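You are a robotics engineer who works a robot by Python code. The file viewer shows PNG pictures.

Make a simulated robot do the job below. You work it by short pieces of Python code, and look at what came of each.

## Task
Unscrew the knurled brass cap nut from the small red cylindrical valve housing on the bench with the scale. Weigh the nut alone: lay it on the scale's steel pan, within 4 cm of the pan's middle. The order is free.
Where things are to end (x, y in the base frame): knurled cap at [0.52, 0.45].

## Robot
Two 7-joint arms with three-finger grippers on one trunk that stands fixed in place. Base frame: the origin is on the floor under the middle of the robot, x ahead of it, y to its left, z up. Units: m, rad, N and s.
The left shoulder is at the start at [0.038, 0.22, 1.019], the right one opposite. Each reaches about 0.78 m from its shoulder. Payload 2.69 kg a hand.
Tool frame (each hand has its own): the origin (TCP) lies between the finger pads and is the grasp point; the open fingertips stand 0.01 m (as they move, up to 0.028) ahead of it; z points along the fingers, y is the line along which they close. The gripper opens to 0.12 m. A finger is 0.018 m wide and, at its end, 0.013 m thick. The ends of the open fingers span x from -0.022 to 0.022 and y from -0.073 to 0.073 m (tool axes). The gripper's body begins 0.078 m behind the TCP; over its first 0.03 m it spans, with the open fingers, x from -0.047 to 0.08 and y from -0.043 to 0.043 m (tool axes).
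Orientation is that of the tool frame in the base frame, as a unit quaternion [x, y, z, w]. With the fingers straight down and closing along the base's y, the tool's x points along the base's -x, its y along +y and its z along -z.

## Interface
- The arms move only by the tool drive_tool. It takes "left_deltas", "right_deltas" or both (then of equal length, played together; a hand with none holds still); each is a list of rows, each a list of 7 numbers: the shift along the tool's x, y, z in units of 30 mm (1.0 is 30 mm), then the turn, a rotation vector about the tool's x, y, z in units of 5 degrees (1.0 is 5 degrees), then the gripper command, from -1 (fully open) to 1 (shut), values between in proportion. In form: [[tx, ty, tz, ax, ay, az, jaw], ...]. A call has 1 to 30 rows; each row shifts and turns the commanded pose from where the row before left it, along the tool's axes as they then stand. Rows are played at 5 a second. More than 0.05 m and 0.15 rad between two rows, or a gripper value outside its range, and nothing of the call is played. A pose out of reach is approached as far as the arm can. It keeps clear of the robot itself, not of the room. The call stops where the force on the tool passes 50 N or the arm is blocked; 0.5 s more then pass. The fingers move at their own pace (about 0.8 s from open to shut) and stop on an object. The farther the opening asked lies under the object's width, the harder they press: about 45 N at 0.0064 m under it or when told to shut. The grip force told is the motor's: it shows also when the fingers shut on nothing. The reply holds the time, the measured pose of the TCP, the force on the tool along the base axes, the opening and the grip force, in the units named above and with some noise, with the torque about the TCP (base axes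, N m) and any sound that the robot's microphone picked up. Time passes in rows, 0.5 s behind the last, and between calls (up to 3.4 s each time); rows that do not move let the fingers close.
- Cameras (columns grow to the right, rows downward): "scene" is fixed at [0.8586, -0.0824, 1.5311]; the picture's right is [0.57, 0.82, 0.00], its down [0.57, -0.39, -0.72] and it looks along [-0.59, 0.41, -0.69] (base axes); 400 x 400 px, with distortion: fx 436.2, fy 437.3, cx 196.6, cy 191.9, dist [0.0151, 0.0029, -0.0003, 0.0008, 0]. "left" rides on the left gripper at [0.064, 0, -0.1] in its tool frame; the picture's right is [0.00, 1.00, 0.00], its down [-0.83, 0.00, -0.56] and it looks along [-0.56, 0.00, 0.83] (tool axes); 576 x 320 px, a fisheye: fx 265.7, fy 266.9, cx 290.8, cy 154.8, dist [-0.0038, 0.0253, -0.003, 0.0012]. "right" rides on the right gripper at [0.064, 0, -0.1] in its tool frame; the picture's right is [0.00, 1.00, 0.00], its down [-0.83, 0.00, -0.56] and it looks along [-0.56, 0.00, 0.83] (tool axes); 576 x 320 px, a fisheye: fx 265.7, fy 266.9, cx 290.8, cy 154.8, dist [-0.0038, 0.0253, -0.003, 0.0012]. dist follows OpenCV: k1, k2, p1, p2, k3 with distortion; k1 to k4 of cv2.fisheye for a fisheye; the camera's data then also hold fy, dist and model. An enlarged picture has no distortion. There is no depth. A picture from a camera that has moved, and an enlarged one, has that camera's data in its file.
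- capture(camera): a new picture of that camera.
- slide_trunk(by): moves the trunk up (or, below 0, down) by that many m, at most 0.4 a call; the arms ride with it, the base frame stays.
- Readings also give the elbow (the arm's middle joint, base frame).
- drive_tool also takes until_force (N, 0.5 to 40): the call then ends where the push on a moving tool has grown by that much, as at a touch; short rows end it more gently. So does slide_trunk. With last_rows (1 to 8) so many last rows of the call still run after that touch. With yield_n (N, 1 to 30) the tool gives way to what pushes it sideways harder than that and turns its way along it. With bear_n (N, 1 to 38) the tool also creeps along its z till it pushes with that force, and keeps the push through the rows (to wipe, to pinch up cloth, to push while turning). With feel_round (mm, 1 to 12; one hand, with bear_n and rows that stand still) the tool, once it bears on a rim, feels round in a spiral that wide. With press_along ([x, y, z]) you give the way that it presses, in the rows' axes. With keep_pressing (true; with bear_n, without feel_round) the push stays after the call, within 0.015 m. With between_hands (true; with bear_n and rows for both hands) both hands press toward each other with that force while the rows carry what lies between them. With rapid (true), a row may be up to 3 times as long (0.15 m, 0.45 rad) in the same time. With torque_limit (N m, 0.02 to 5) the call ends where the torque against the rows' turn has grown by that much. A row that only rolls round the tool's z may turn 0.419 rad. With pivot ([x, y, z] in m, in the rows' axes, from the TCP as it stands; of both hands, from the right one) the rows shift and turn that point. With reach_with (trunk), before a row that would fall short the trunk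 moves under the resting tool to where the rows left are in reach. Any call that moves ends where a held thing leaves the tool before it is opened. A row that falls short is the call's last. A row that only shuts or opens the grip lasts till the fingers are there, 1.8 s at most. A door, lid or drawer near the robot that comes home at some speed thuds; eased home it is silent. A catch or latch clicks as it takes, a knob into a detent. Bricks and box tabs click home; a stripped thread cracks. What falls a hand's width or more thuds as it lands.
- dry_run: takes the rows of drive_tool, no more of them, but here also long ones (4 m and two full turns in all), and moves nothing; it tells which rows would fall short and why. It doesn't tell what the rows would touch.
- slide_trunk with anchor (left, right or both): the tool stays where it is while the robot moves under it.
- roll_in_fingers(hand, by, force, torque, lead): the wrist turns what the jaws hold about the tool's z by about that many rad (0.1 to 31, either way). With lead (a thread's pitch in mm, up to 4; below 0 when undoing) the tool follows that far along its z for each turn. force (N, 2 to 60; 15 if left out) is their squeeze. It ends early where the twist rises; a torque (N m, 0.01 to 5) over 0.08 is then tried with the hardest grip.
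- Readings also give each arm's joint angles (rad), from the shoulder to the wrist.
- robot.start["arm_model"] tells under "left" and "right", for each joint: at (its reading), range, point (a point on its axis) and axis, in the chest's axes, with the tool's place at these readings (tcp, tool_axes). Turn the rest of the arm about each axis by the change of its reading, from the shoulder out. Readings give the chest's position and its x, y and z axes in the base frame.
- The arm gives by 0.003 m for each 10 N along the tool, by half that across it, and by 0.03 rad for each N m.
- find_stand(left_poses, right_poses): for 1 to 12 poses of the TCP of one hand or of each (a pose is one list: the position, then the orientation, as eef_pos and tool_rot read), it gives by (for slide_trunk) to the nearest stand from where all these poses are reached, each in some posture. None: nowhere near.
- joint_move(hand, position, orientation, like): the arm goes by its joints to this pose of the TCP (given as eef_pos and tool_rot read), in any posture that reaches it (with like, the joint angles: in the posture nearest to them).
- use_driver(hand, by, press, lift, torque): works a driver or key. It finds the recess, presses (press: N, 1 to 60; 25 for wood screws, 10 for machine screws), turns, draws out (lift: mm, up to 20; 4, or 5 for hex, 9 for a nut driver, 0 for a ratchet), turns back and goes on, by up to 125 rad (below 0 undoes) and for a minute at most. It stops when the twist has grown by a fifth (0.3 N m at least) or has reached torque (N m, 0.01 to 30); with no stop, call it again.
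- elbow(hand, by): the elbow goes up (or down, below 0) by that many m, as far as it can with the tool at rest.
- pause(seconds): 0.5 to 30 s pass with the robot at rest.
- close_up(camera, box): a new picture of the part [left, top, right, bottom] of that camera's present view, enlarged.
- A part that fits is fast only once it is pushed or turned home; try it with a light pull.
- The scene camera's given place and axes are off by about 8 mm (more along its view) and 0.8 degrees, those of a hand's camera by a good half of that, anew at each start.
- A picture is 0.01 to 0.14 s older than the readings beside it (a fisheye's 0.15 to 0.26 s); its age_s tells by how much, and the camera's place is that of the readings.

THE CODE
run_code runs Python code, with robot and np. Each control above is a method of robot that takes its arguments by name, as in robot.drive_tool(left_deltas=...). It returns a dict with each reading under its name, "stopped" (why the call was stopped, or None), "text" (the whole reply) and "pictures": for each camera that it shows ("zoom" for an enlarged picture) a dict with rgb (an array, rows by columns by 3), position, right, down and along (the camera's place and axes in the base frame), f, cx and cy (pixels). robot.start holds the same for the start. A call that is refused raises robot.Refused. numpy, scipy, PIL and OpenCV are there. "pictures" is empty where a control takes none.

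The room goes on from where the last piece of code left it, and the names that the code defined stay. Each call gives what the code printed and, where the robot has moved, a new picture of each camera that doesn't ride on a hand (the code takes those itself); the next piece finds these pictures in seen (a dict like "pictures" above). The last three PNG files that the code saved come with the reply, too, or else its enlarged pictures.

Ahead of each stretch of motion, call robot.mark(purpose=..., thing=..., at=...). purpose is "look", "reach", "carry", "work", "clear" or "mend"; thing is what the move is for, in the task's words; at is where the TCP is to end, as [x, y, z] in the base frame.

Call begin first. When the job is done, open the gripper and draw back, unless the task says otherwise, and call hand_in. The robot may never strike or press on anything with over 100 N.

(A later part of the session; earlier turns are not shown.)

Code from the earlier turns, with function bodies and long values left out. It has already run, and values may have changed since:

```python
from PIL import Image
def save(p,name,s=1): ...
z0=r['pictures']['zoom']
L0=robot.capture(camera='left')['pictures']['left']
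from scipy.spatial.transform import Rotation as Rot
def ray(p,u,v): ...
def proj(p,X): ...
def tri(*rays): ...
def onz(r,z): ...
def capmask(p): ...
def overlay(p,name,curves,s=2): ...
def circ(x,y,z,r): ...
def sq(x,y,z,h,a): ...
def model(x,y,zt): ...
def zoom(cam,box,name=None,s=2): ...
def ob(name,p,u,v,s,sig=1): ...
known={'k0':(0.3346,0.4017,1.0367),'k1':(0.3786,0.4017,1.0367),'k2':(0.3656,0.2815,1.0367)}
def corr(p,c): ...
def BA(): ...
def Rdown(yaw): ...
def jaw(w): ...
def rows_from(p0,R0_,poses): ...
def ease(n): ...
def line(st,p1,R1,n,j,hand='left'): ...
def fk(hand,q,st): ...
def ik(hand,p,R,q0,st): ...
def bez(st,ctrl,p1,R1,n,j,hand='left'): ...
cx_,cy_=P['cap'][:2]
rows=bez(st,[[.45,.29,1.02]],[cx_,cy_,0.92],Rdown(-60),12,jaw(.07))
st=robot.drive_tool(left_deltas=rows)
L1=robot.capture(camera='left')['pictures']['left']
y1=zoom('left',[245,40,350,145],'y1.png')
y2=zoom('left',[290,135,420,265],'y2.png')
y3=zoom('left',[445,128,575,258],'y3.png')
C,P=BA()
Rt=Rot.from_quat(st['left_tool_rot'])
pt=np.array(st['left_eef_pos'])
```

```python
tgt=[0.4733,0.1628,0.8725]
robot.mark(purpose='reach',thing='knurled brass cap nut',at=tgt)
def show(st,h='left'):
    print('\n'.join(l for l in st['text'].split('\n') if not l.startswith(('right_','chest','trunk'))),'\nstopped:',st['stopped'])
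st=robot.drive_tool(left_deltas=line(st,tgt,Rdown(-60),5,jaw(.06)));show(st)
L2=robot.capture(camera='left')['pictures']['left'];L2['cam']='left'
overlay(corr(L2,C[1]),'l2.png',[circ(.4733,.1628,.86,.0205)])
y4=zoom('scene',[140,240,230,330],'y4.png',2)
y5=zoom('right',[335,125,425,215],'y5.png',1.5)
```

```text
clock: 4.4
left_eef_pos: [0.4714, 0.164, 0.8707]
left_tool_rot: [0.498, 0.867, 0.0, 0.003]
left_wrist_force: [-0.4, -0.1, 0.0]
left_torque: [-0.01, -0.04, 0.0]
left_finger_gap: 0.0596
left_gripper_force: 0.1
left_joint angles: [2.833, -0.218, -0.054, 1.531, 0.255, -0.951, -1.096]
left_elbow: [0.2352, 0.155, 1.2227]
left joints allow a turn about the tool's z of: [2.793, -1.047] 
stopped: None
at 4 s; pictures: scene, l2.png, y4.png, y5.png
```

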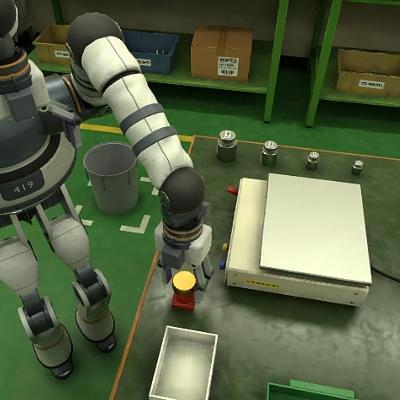

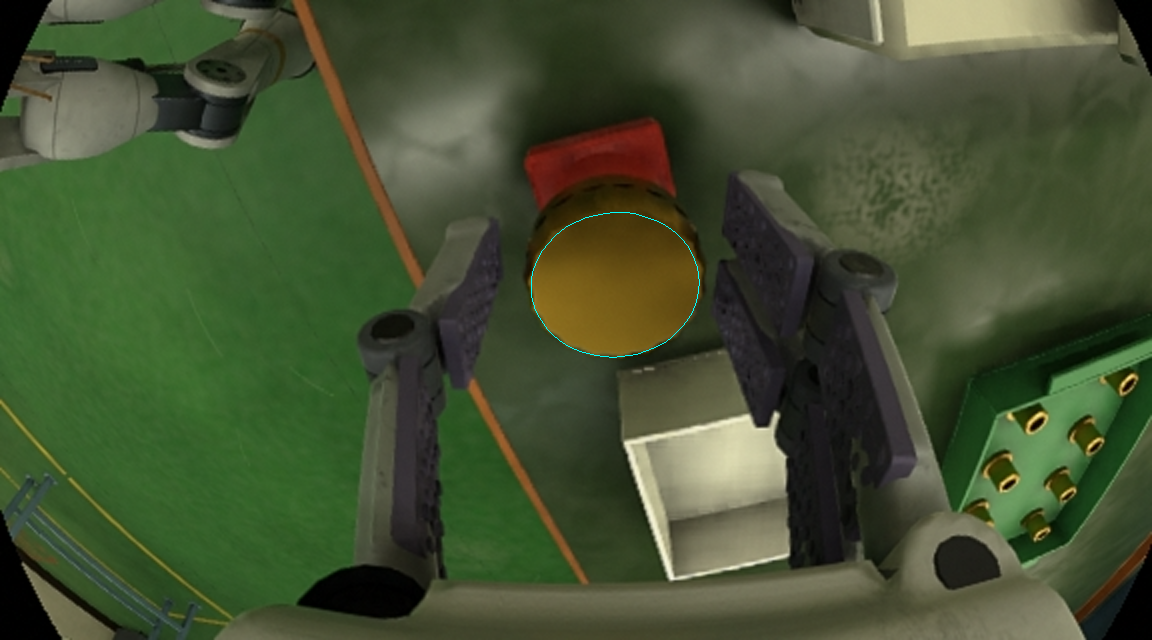

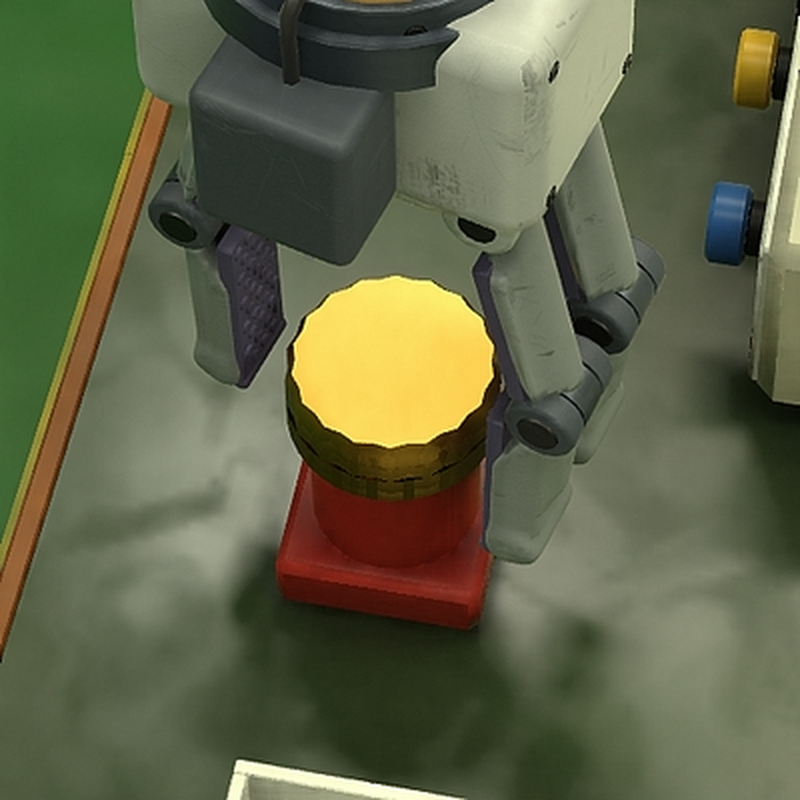

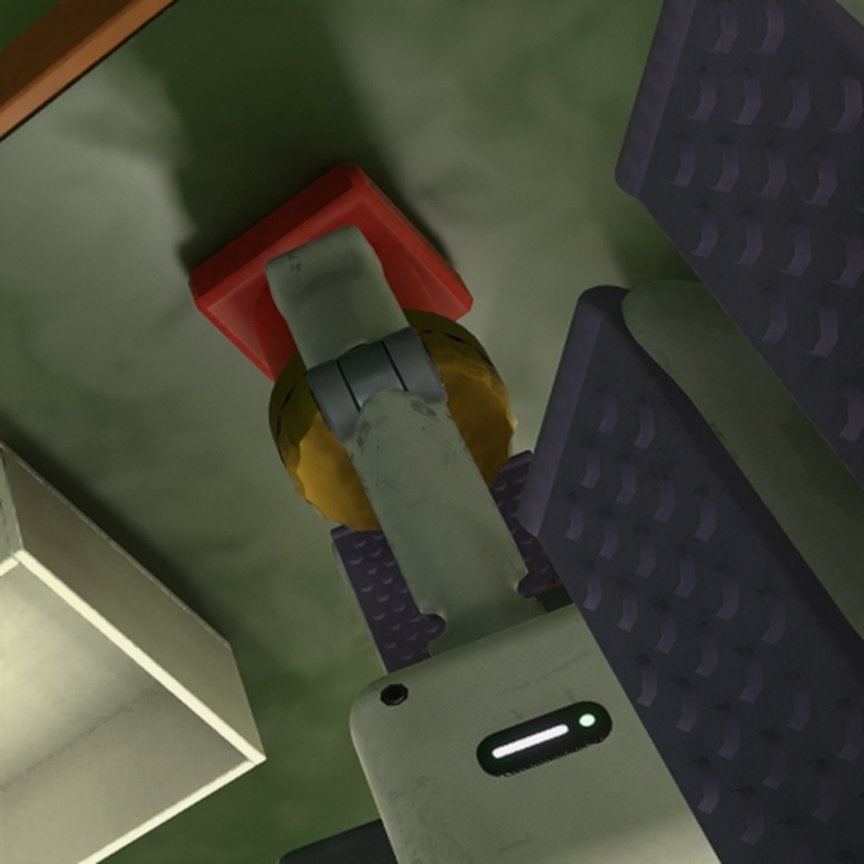

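```python
cs,cl,cr=corr(y4,C[0]),corr(L2,C[1]),corr(y5,C[2])
a=tri(ray(cs,243/2,388/2),ray(cl,501/2,272/2));b=tri(ray(cs,286/2,323/2),ray(cl,495/2,219/2))
c=tri(ray(cs,485/2,548/2),ray(cl,714/2,311/2),ray(cr,332/1.5,530/1.5));d=tri(ray(cl,733/2,172/2),ray(cr,529/1.5,451/1.5))
print(a,b,c,d,(a[0]+b[0]+c[0]+d[0])/4,sep='\n')
print(robot.dry_run(left_deltas=[[0,0,0,0,0,-4,0]]*12)['text'])
r=robot.capture(camera='left');print(r['text']);print(r.keys())
```

```text
(array([0.4492, 0.1408, 0.8391]), [0.0008, 0.0008])
(array([0.441 , 0.1562, 0.8409]), [0.0003, 0.0003])
(array([0.5102, 0.1605, 0.8401]), [0.0006, 0.0008, 0.0007])
(array([0.4902, 0.1985, 0.8377]), [0.0004, 0.0004])
[0.47265 0.164   0.83945]
every row is in reach
taken
dict_keys(['stopped', 'text', 'taken', 'pictures'])
at 4 s; pictures: scene
```

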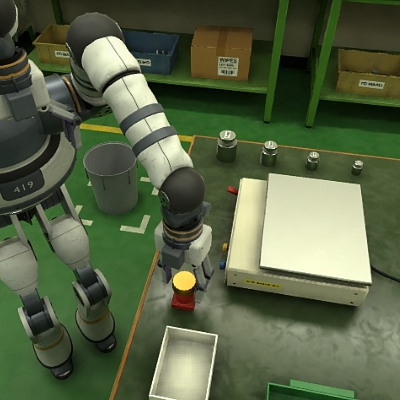

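```python
tgt=[0.4730,0.1628,0.8752]
robot.mark(purpose='reach',thing='knurled brass cap nut',at=tgt)
rows=line(st,tgt,Rdown(-60),1,jaw(.05))+[[0,0,0,0,0,0,jaw(.034)]]+[[0,0,0,0,0,0,jaw(.034)]]
st=robot.drive_tool(left_deltas=rows);show(st)
def look(tag=''):
    global L2,y4
    L2=robot.capture(camera='left')['pictures']['left'];L2['cam']='left'
    yy=zoom('left',[215,30,395,210])
    overlay(corr(yy,C[1]),'l2.png',[circ(.4733,.1628,.86,.0205),sq(.4731,.1625,.8107,.02,np.pi/4)],1.5)
    y4=zoom('scene',[140,240,230,330]);overlay(corr(y4,C[0]),'y4.png',[sq(.4731,.1625,.8107,.02,np.pi/4)],2)
look()
```

```text
clock: 5.5
left_eef_pos: [0.4746, 0.1616, 0.8752]
left_tool_rot: [0.502, 0.865, 0.0, -0.002]
left_wrist_force: [-0.6, -0.6, -0.6]
left_mean force: [-0.21, -0.13, 0.07]
left_torque: [0.01, 0.01, -0.01]
left_finger_gap: 0.0445
left_gripper_force: 43.4
left_joint angles: [2.831, -0.223, -0.054, 1.504, 0.248, -0.981, -1.094]
left_elbow: [0.2388, 0.1575, 1.2232]
left joints allow a turn about the tool's z of: [2.793, -1.047] 
stopped: None
at 6 s; pictures: scene, l2.png, y4.png
```

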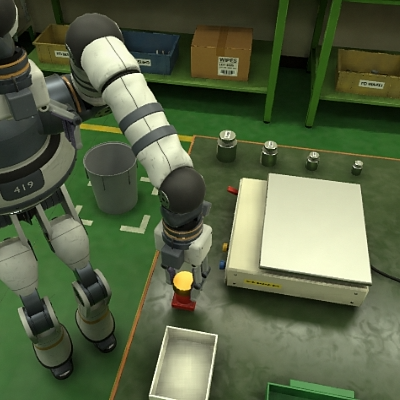

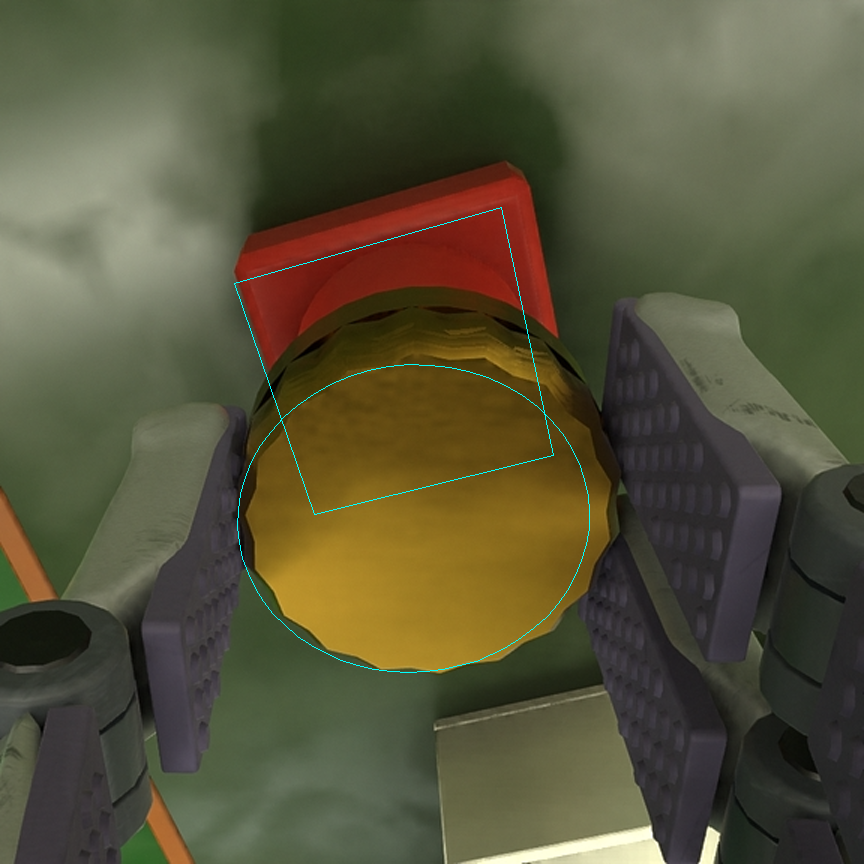

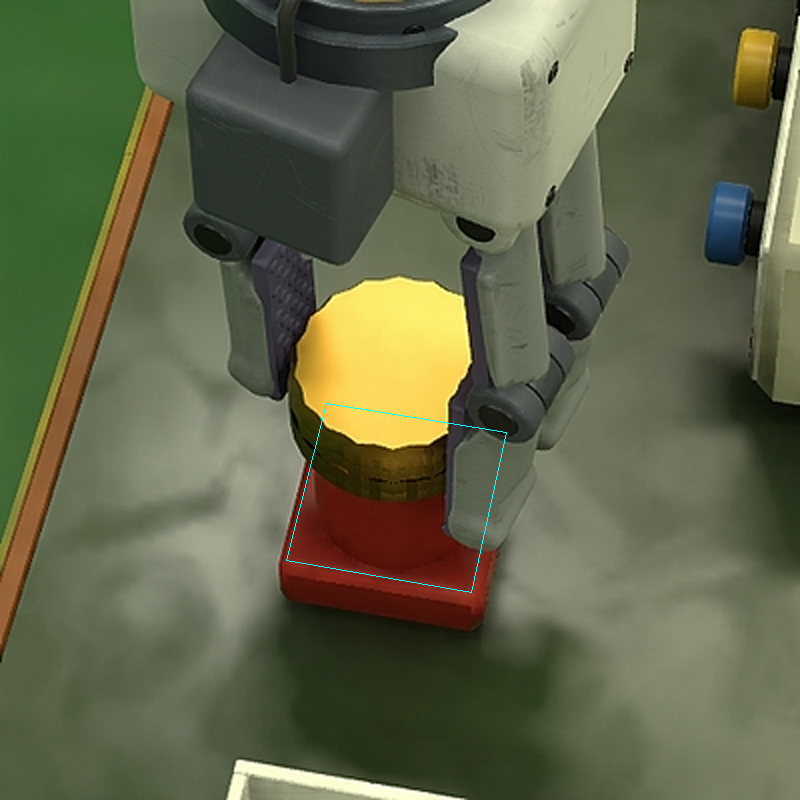

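```python
zz=zoom('scene',[150,255,220,325])
A=z0['rgb'][230:340,100:280];B=zz['rgb'][230:340,100:280]
D=np.clip(128+2*(B.astype(int)-A),0,255).astype(np.uint8)
Image.fromarray(np.concatenate([A,B,D],0)).resize((720,1320),Image.LANCZOS).save('d.png')
for im in(z0['rgb'],zz['rgb']):
    red=im[...,0].astype(float)-im[...,1]
    print((red[282:292,116:128].mean(0)).round(), red[308:322,195:205].mean(1).round())
```

```text
[-4. -3. -3.  2. 14. 32. 47. 56. 61. 62. 62. 64.] [53. 52. 46. 32. 14.  2. -2. -2. -3. -4. -4. -3. -3. -4.]
[-3. -3. -3. -3. -2.  4. 21. 41. 55. 60. 62. 62.] [52. 51. 49. 39. 22.  6. -1. -3. -3. -3. -3. -4. -4. -4.]
at 6 s; pictures: d.png
```

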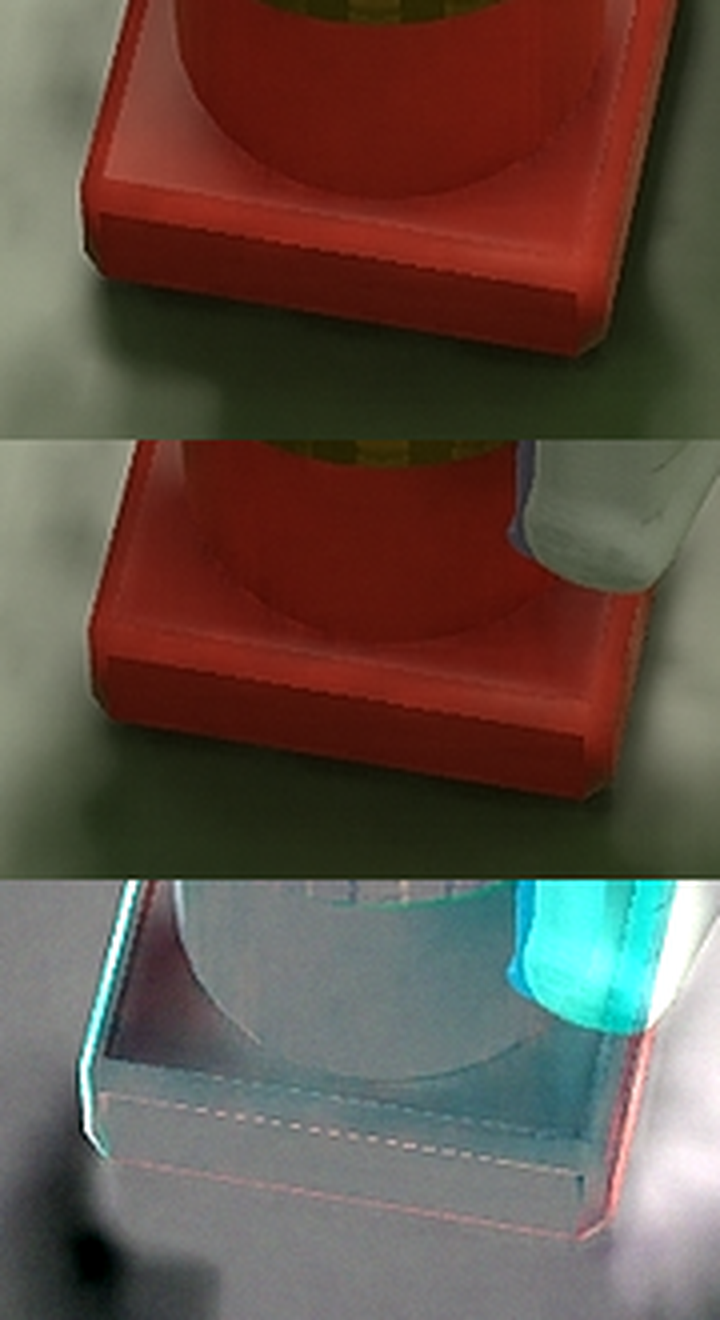

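```python
robot.mark(purpose='work',thing='knurled brass cap nut',at=[0.4738,0.1625,0.8752])
g=jaw(.034)
st=robot.drive_tool(left_deltas=[[0,0,0,0,0,0,g]]*4+[[0,0,0,0,0,-1,g]]*3,bear_n=20,keep_pressing=True);show(st)
look()
```

```text
clock: 7.3
left_eef_pos: [0.4749, 0.1617, 0.8752]
left_tool_rot: [0.386, 0.923, 0.0, -0.002]
left_wrist_force: [-1.1, 1.0, 19.9]
left_still pressing with: 20
left_torque: [0.04, 0.2, -0.1]
left_finger_gap: 0.0445
left_gripper_force: 43.5
left_joint angles: [2.822, -0.26, -0.103, 1.499, 0.318, -0.993, -0.887]
left_elbow: [0.2382, 0.149, 1.2208]
left joints allow a turn about the tool's z of: [2.967, -0.698] 
stopped: None
at 7 s; pictures: scene, l2.png, y4.png
```

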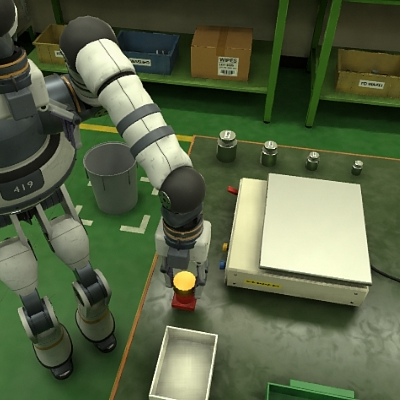

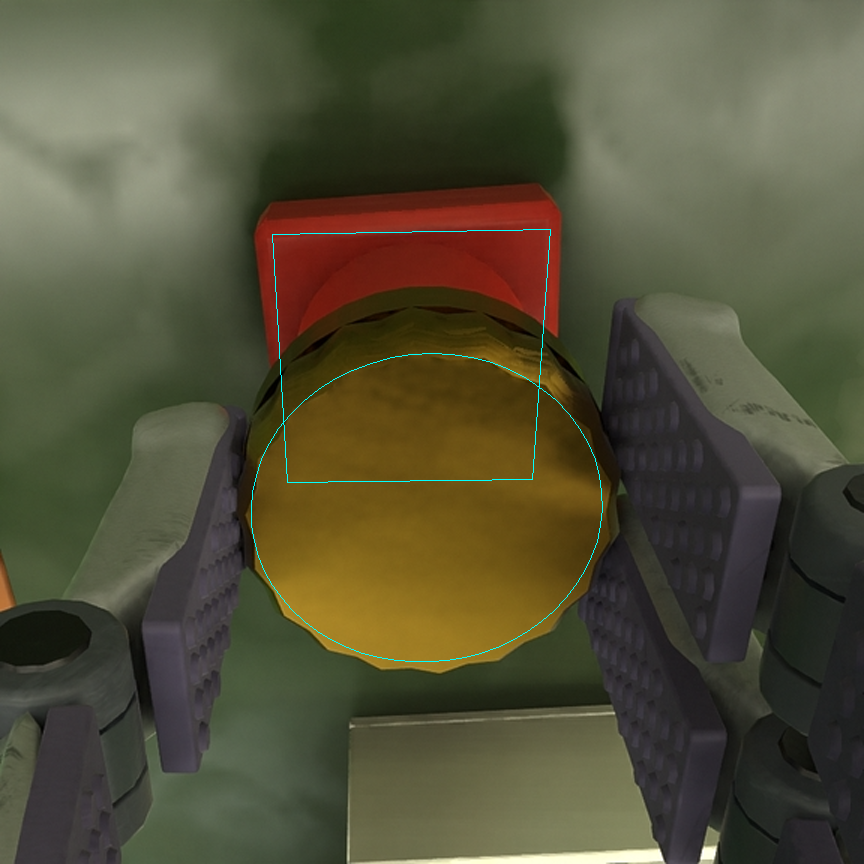

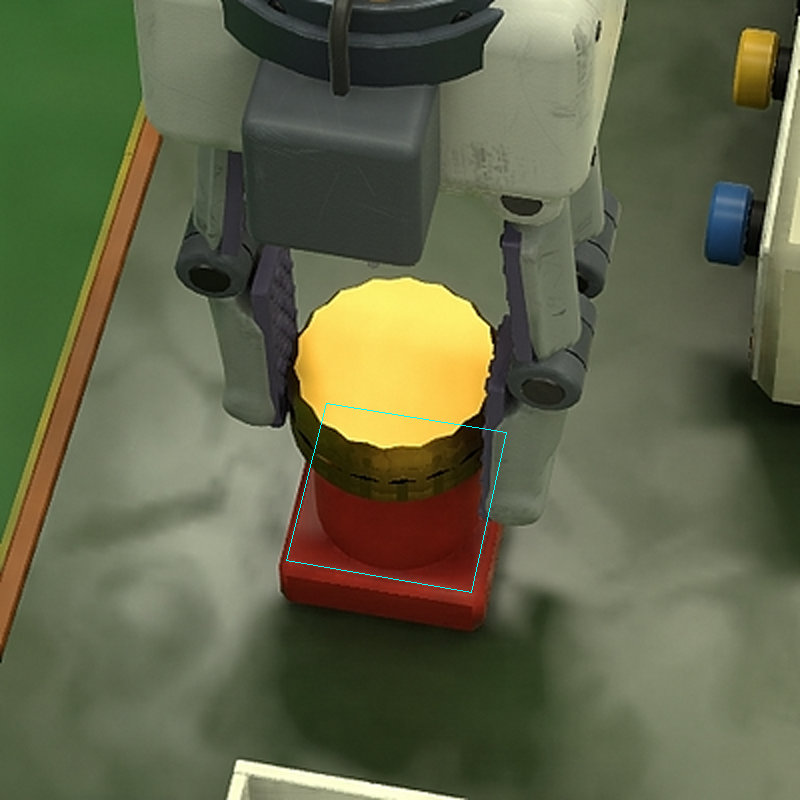

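```python
rows=[[0,0,0,0,0,-3.5,g]]*6
print(robot.dry_run(left_deltas=rows)['text'])
st=robot.drive_tool(left_deltas=rows,bear_n=20,keep_pressing=True);show(st)
look()
```

```text
every row is in reach
clock: 8.7
left_eef_pos: [0.4764, 0.1633, 0.876]
left_tool_rot: [-0.052, 0.999, 0.001, 0.002]
left_wrist_force: [0.4, 0.4, 1.1]
left_torque: [-0.03, 0.03, 0.02]
left_finger_gap: 0.0445
left_gripper_force: 43.1
left_joint angles: [2.801, -0.393, -0.269, 1.503, 0.55, -1.051, -0.152]
left_elbow: [0.2296, 0.1161, 1.2051]
left joints allow a turn about the tool's z of: [3.84, 0.0]
stops so far: 1
stopped in row 5 (left hand): the arm was blocked (arm near the other arm); the commanded pose is now the measured one 
stopped: stopped in row 5 (left hand): the arm was blocked (arm near the other arm); the commanded pose is now the measured one
at 9 s; pictures: scene, l2.png, y4.png
```

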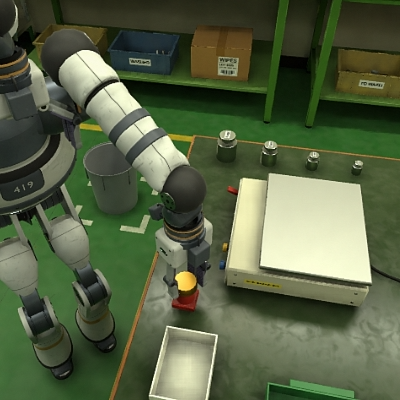

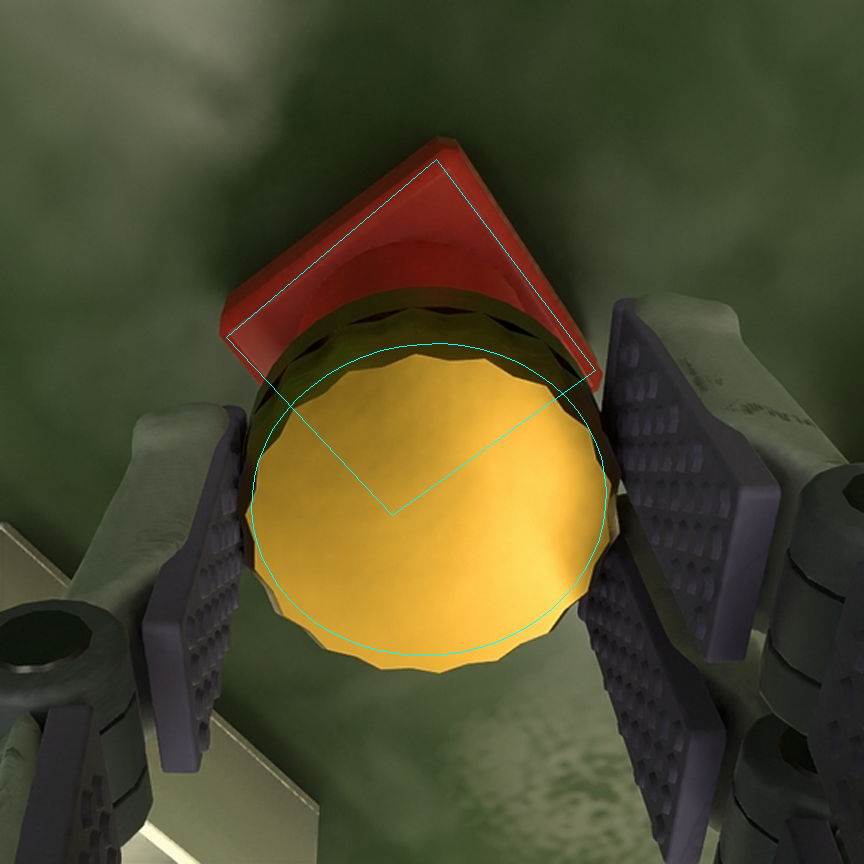

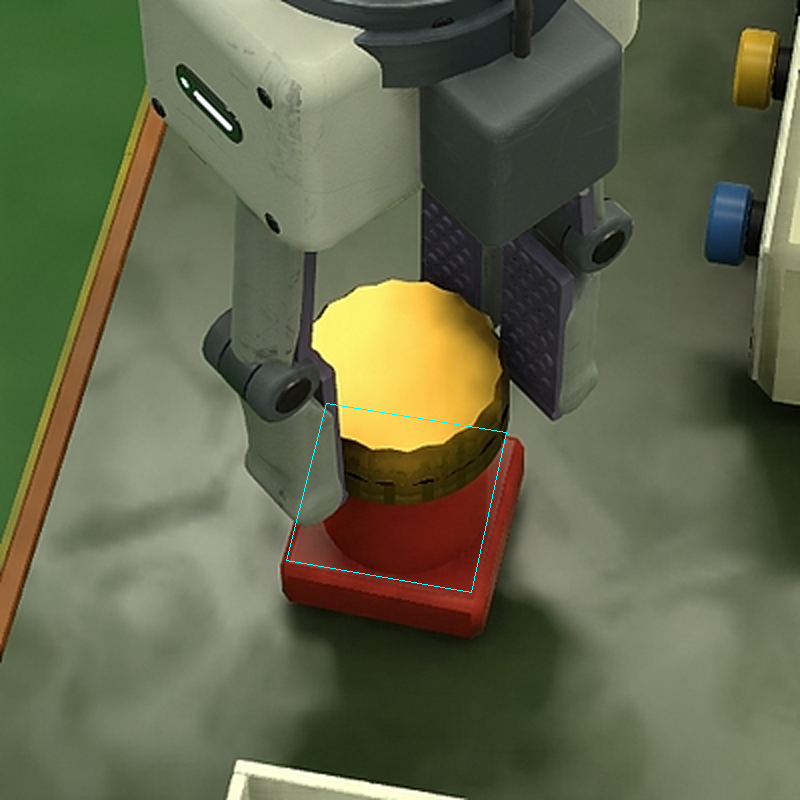

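```python
def yaw_of(st): 
    return np.degrees((Rot.from_quat(st['left_tool_rot'])*Rot.from_quat([0,1,0,0]).inv()).as_rotvec()[2])
o=jaw(.056)
robot.mark(purpose='work',thing='knurled brass cap nut',at=[0.475,0.163,0.877])
rows=[[0,0,0,0,0,0,o]]+[[0,0,0,0,0,4.65,o]]*8
print(robot.dry_run(left_deltas=rows)['text'])
st=robot.drive_tool(left_deltas=rows);show(st);print(yaw_of(st))
look()
```

```text
every row is in reach
clock: 11.2
left_eef_pos: [0.4759, 0.1626, 0.8746]
left_tool_rot: [1.0, -0.002, 0.0, 0.001]
left_wrist_force: [-0.2, -0.1, 0.1]
left_torque: [-0.01, 0.0, -0.01]
left_finger_gap: 0.0558
left_gripper_force: 0.1
left_joint angles: [2.705, 0.272, 0.546, 1.503, -0.642, -1.086, -2.571]
left_elbow: [0.2566, 0.2852, 1.1987]
left joints allow a turn about the tool's z of: [0.698, -3.84]
stops so far: 1 
stopped: None
179.77072741677424
at 11 s; pictures: scene, l2.png, y4.png
```

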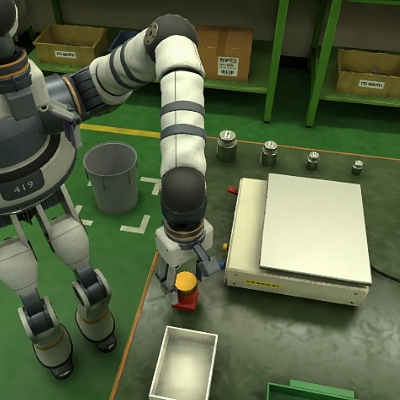

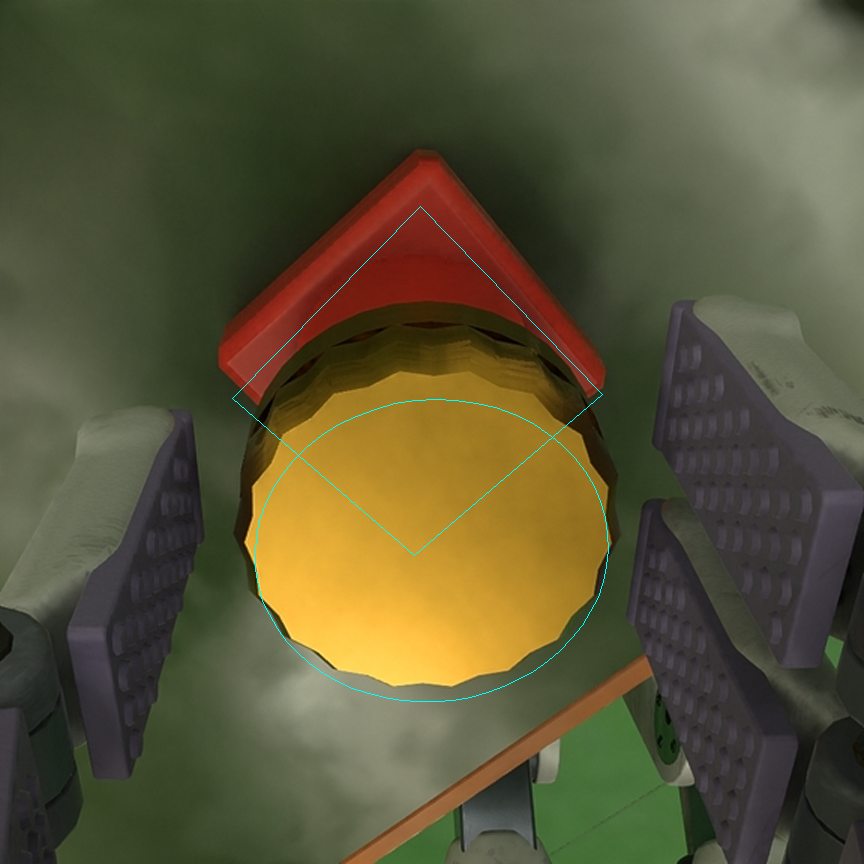

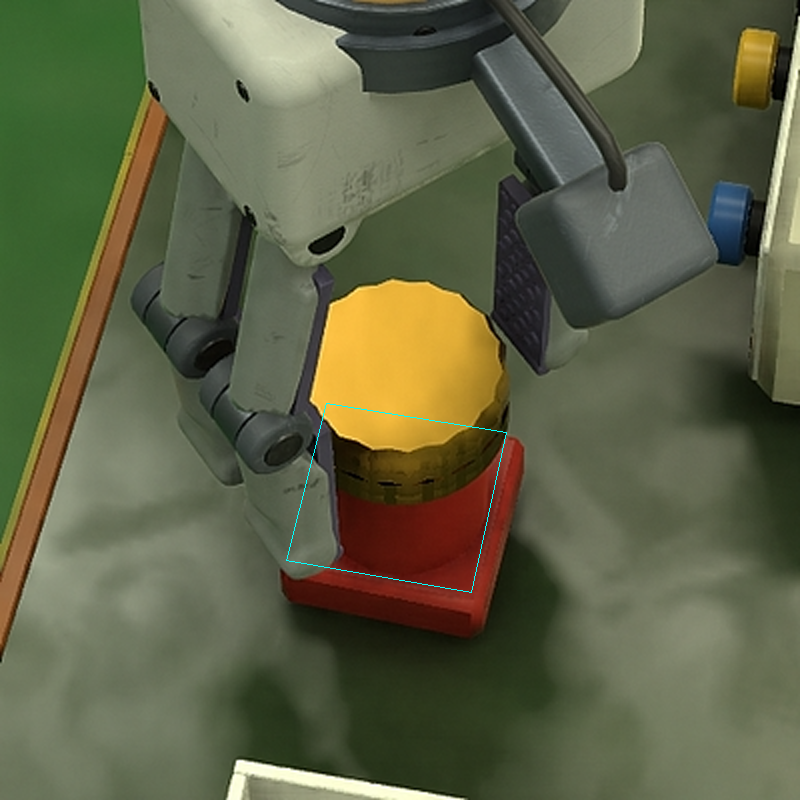

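```python
st=robot.drive_tool(left_deltas=[[-.0006/.03,0,-.0012/.03,0,0,0,g],[0,0,0,0,0,0,g]]);show(st)
rows=[[0,0,0,0,0,0,g]]*3+[[0,0,0,0,0,-a,g] for a in (2,4,4.4,4.4,4.4,4.4,4.4,4,2)]
st=robot.drive_tool(left_deltas=rows,bear_n=20,keep_pressing=True);show(st);print(yaw_of(st))
look()
```

```text
clock: 12.1
left_eef_pos: [0.4752, 0.1647, 0.8766]
left_tool_rot: [1.0, -0.002, 0.001, 0.001]
left_wrist_force: [-0.9, 0.1, 0.6]
left_torque: [-0.04, -0.02, -0.03]
left_finger_gap: 0.0443
left_gripper_force: 40.6
left_joint angles: [2.712, 0.276, 0.546, 1.508, -0.642, -1.087, -2.571]
left_elbow: [0.2577, 0.2875, 1.2025]
left joints allow a turn about the tool's z of: [0.698, -3.84]
stops so far: 1 
stopped: None
clock: 14.9
left_eef_pos: [0.4765, 0.1637, 0.8776]
left_tool_rot: [0.088, 0.996, 0.0, 0.003]
left_wrist_force: [0.9, -0.3, 20.4]
left_still pressing with: 20
left_torque: [0.07, -0.13, -0.04]
left_finger_gap: 0.0443
left_gripper_force: 41.2
left_joint angles: [2.833, -0.199, -0.037, 1.503, 0.215, -0.972, -0.204]
left_elbow: [0.2367, 0.1629, 1.2277]
left joints allow a turn about the tool's z of: [3.665, -1.047]
stops so far: 1 
stopped: None
-10.09830260164668
at 15 s; pictures: scene, l2.png, y4.png
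```

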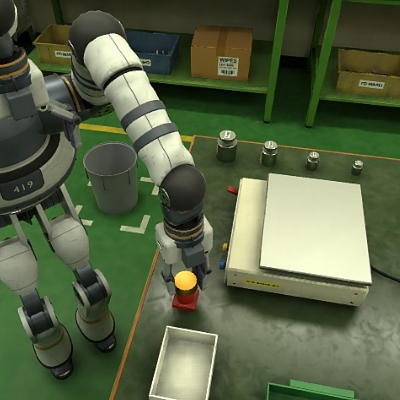

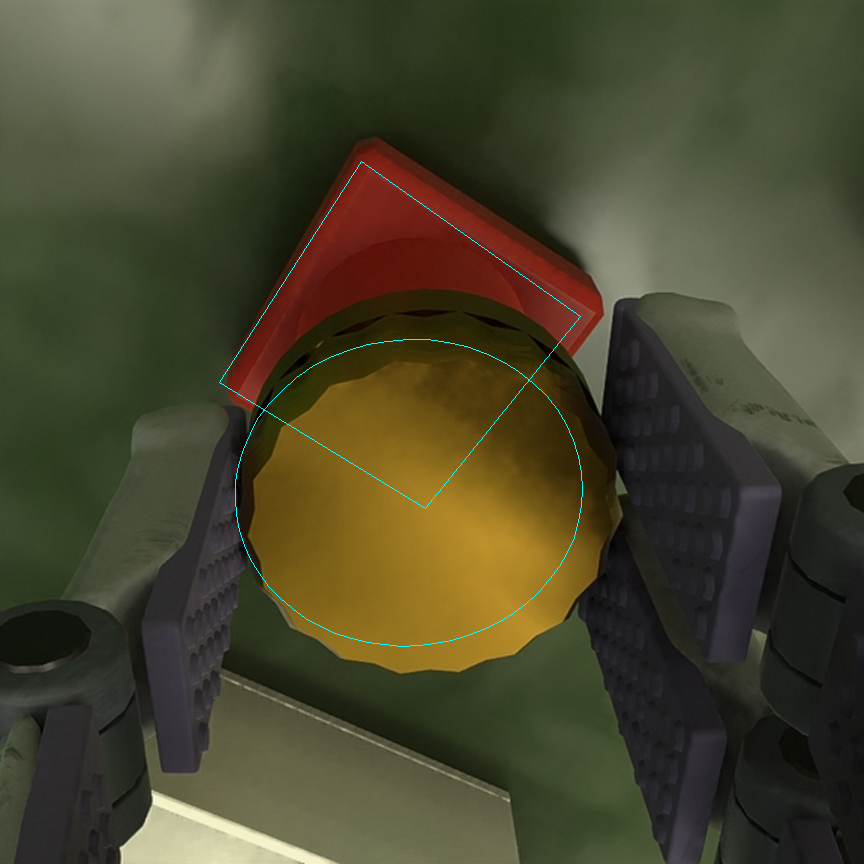

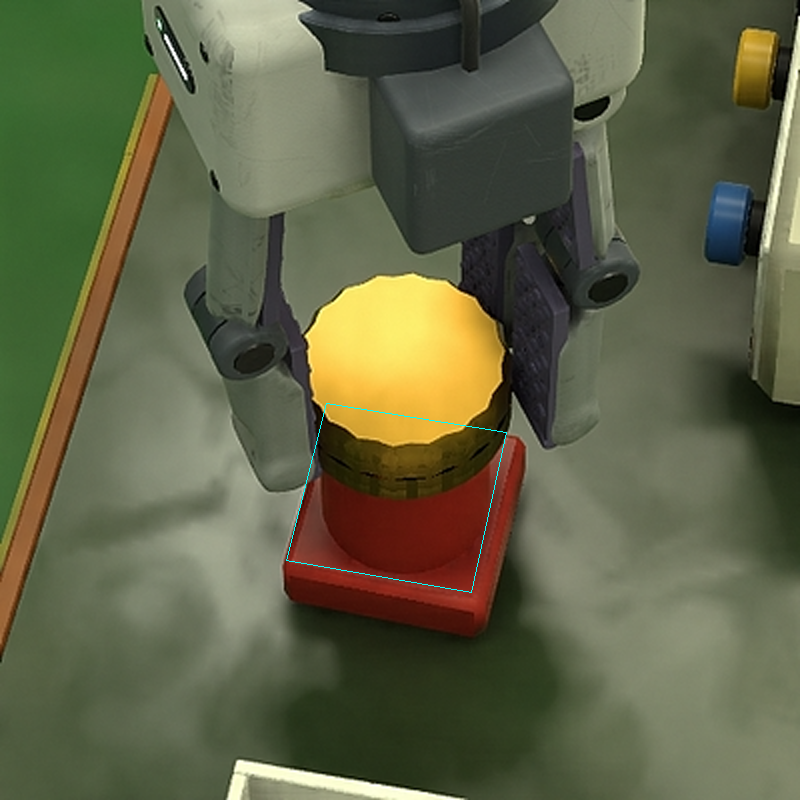

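```python
def rise(p=None):
    if p is None: p=zoom('scene',[150,255,220,325])
    im=p['rgb'].astype(float);red=im[...,0]-im[...,1]
    def edge(v,up):
        lo,hi=np.median(v[:4]),np.median(v[-4:]);t=(lo+hi)/2
        i=np.argmax((v>t) if up else (v<t));return i-1+(t-v[i-1])/(v[i]-v[i-1])
    xl=108+edge(red[284:290,108:140].mean(0),True);c=int(round(xl+75))
    col=red[:,c-5:c+6].mean(1)
    yb=302+edge(col[302:328],False);yc=212+edge(col[212:250],True)
    return round(xl,2),round(yb,2),round(yc,2),round((yb-yc)*0.49,2)
print(rise(z0),rise(zz),rise())
rows=[[0,0,0,0,0,0,o]]+[[0,0,0,0,0,4.5,o]]*8
st=robot.drive_tool(left_deltas=rows);show(st);print(yaw_of(st),rise())
look()
```

```text
(np.float64(121.09), np.float64(310.76), np.float64(236.06), np.float64(36.6)) (np.float64(122.5), np.float64(311.53), np.float64(236.88), np.float64(36.58)) (np.float64(125.26), np.float64(314.24), np.float64(235.16), np.float64(38.75))
clock: 17.6
left_eef_pos: [0.4741, 0.1634, 0.8704]
left_tool_rot: [0.996, -0.09, 0.002, -0.001]
left_wrist_force: [0.2, 0.5, 0.2]
left_torque: [0.01, 0.02, 0.0]
left_finger_gap: 0.0565
left_gripper_force: 0.1
left_joint angles: [2.686, 0.309, 0.599, 1.522, -0.716, -1.1, -2.697]
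left_elbow: [0.2609, 0.2943, 1.1924]
left joints allow a turn about the tool's z of: [0.524, -4.189]
stops so far: 1 
stopped: None
169.67298465894802 (np.float64(125.06), np.float64(313.4), np.float64(234.39), np.float64(38.72))
at 18 s; pictures: scene, l2.png, y4.png
```

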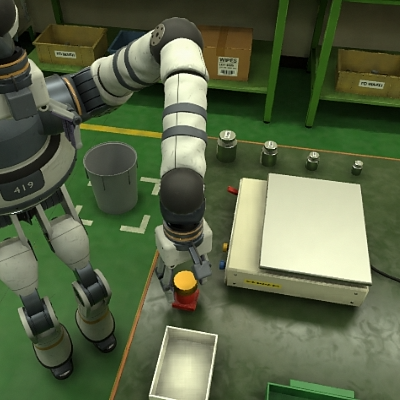

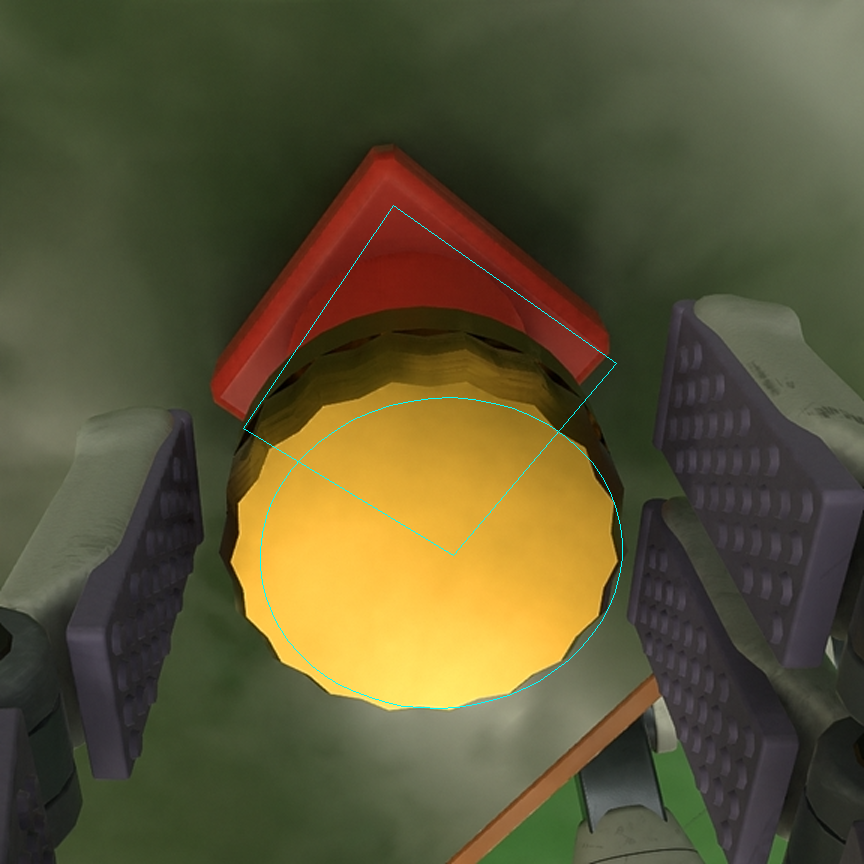

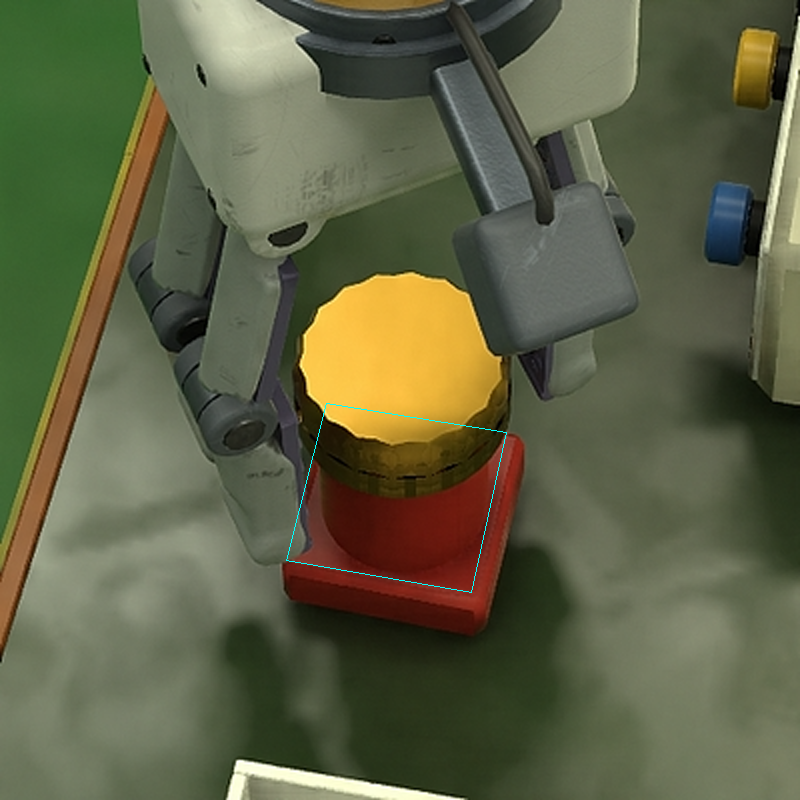

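```python
robot.mark(purpose='work',thing='knurled brass cap nut',at=[0.475,0.164,0.879])
st=robot.drive_tool(left_deltas=[[0.0004/.03,-.0004/.03,-.007/.03,0,0,0,o],[0,0,0,0,0,0,g],[0,0,0,0,0,0,g]]);show(st)
stroke=[[0,0,0,0,0,0,g]]*3+[[0,0,0,0,0,-a,g] for a in (2,4.4,4.6,4.7,4.6,4.7,4.6,4.4,2)]
st=robot.drive_tool(left_deltas=stroke,bear_n=18);show(st);print(yaw_of(st),rise())
look()
```

```text
clock: 18.9
left_eef_pos: [0.4752, 0.165, 0.8766]
left_tool_rot: [0.996, -0.089, 0.002, -0.001]
left_wrist_force: [-0.2, -1.0, 0.4]
left_mean force: [-0.32, 0.16, 0.23]
left_torque: [0.02, 0.02, -0.01]
left_finger_gap: 0.0443
left_gripper_force: 40.6
left_joint angles: [2.681, 0.325, 0.627, 1.515, -0.737, -1.127, -2.681]
left_elbow: [0.2623, 0.2968, 1.1928]
left joints allow a turn about the tool's z of: [0.524, -4.363]
stops so far: 1 
stopped: None
clock: 21.7
left_eef_pos: [0.4754, 0.1633, 0.878]
left_tool_rot: [0.091, 0.996, -0.001, 0.003]
left_wrist_force: [-0.2, -1.0, 17.0]
left_torque: [-0.11, 0.04, -0.06]
left_finger_gap: 0.0443
left_gripper_force: 40.1
left_joint angles: [2.834, -0.161, 0.009, 1.504, 0.148, -0.963, -0.161]
left_elbow: [0.239, 0.1724, 1.228]
left joints allow a turn about the tool's z of: [3.665, -1.222]
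stops so far: 1 
stopped: None
-10.440688446799964 (np.float64(122.84), np.float64(314.47), np.float64(231.86), np.float64(40.48))
at 22 s; pictures: scene, l2.png, y4.png
```

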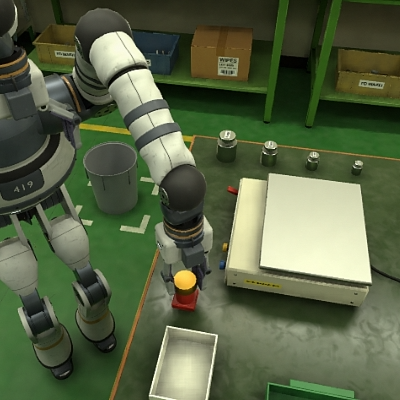

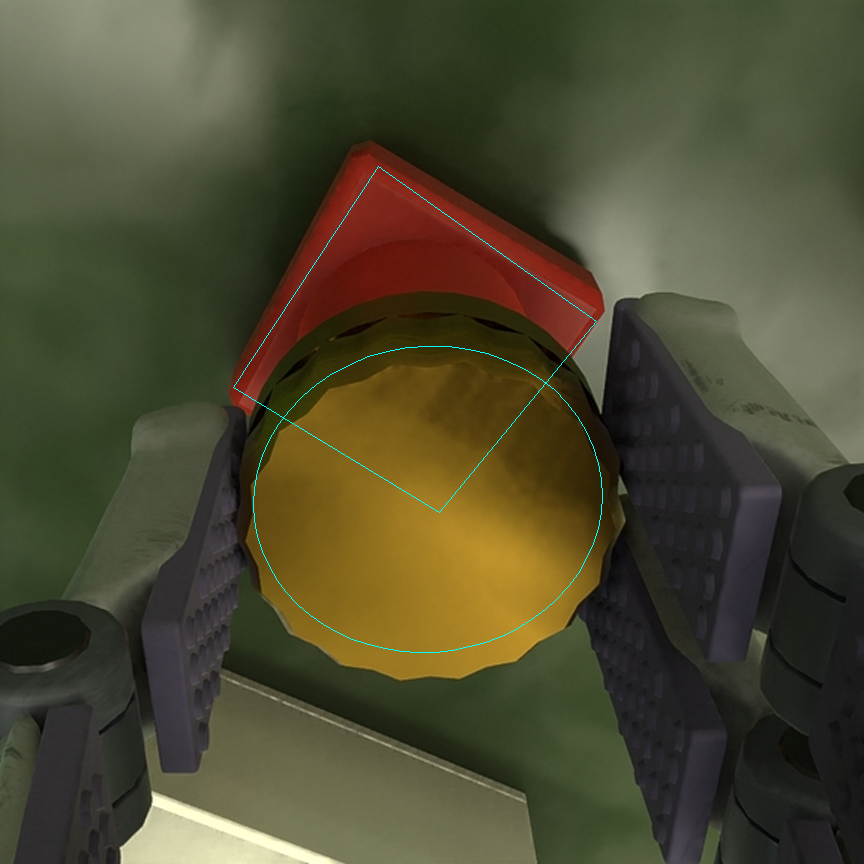

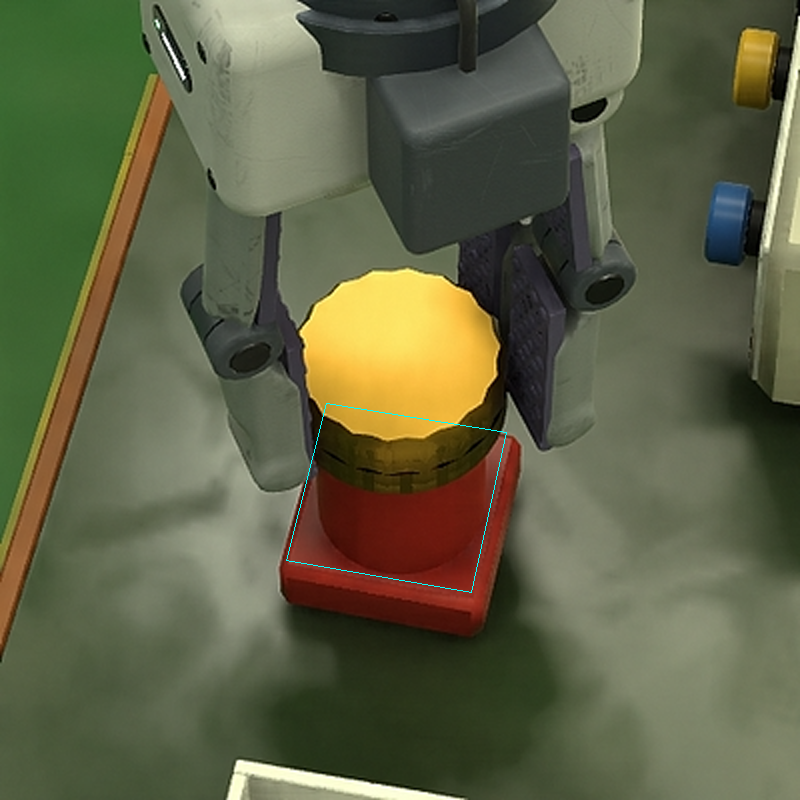

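```python
st=robot.pause(seconds=0.5);fz=st['left_mean force'][2] if 'left_mean force' in st else st['left_wrist_force'][2];print(fz,st['left_eef_pos'])
def cycle(fz,extra):
    global st
    up=max(0,fz-1.5)*.0003
    rows=[[0,0,-up/.03,0,0,0,o],[0,0,0,0,0,0,o]]+[[0,0,-extra/8/.03,0,0,4.5,o]]*8+[[0,0,0,0,0,0,g]]
    st=robot.drive_tool(left_deltas=rows);print(st['left_eef_pos'],st['left_wrist_force'],st['left_finger_gap'],st['stopped'])
    assert st['stopped'] is None and st['left_finger_gap']<.047
    st=robot.drive_tool(left_deltas=stroke,bear_n=18);show(st);print(yaw_of(st),rise())
robot.mark(purpose='work',thing='knurled brass cap nut',at=[0.475,0.164,0.881])
cycle(fz,.0025)
look()
```

```text
18.03 [0.4755, 0.1633, 0.878]
[0.4749, 0.1633, 0.878] [-0.1, 1.0, -0.1] 0.0443 None
clock: 28.2
left_eef_pos: [0.4754, 0.1637, 0.8781]
left_tool_rot: [0.089, 0.996, -0.001, 0.001]
left_wrist_force: [-1.4, 1.2, 18.2]
left_torque: [-0.11, 0.2, -0.08]
left_finger_gap: 0.0443
left_gripper_force: 40.2
left_joint angles: [2.833, -0.14, 0.031, 1.504, 0.113, -0.965, -0.131]
left_elbow: [0.2395, 0.181, 1.2282]
left joints allow a turn about the tool's z of: [3.665, -1.396]
stops so far: 1 
stopped: None
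-10.212476625118846 (np.float64(122.88), np.float64(314.37), np.float64(231.96), np.float64(40.38))
at 28 s; pictures: scene, l2.png, y4.png
```

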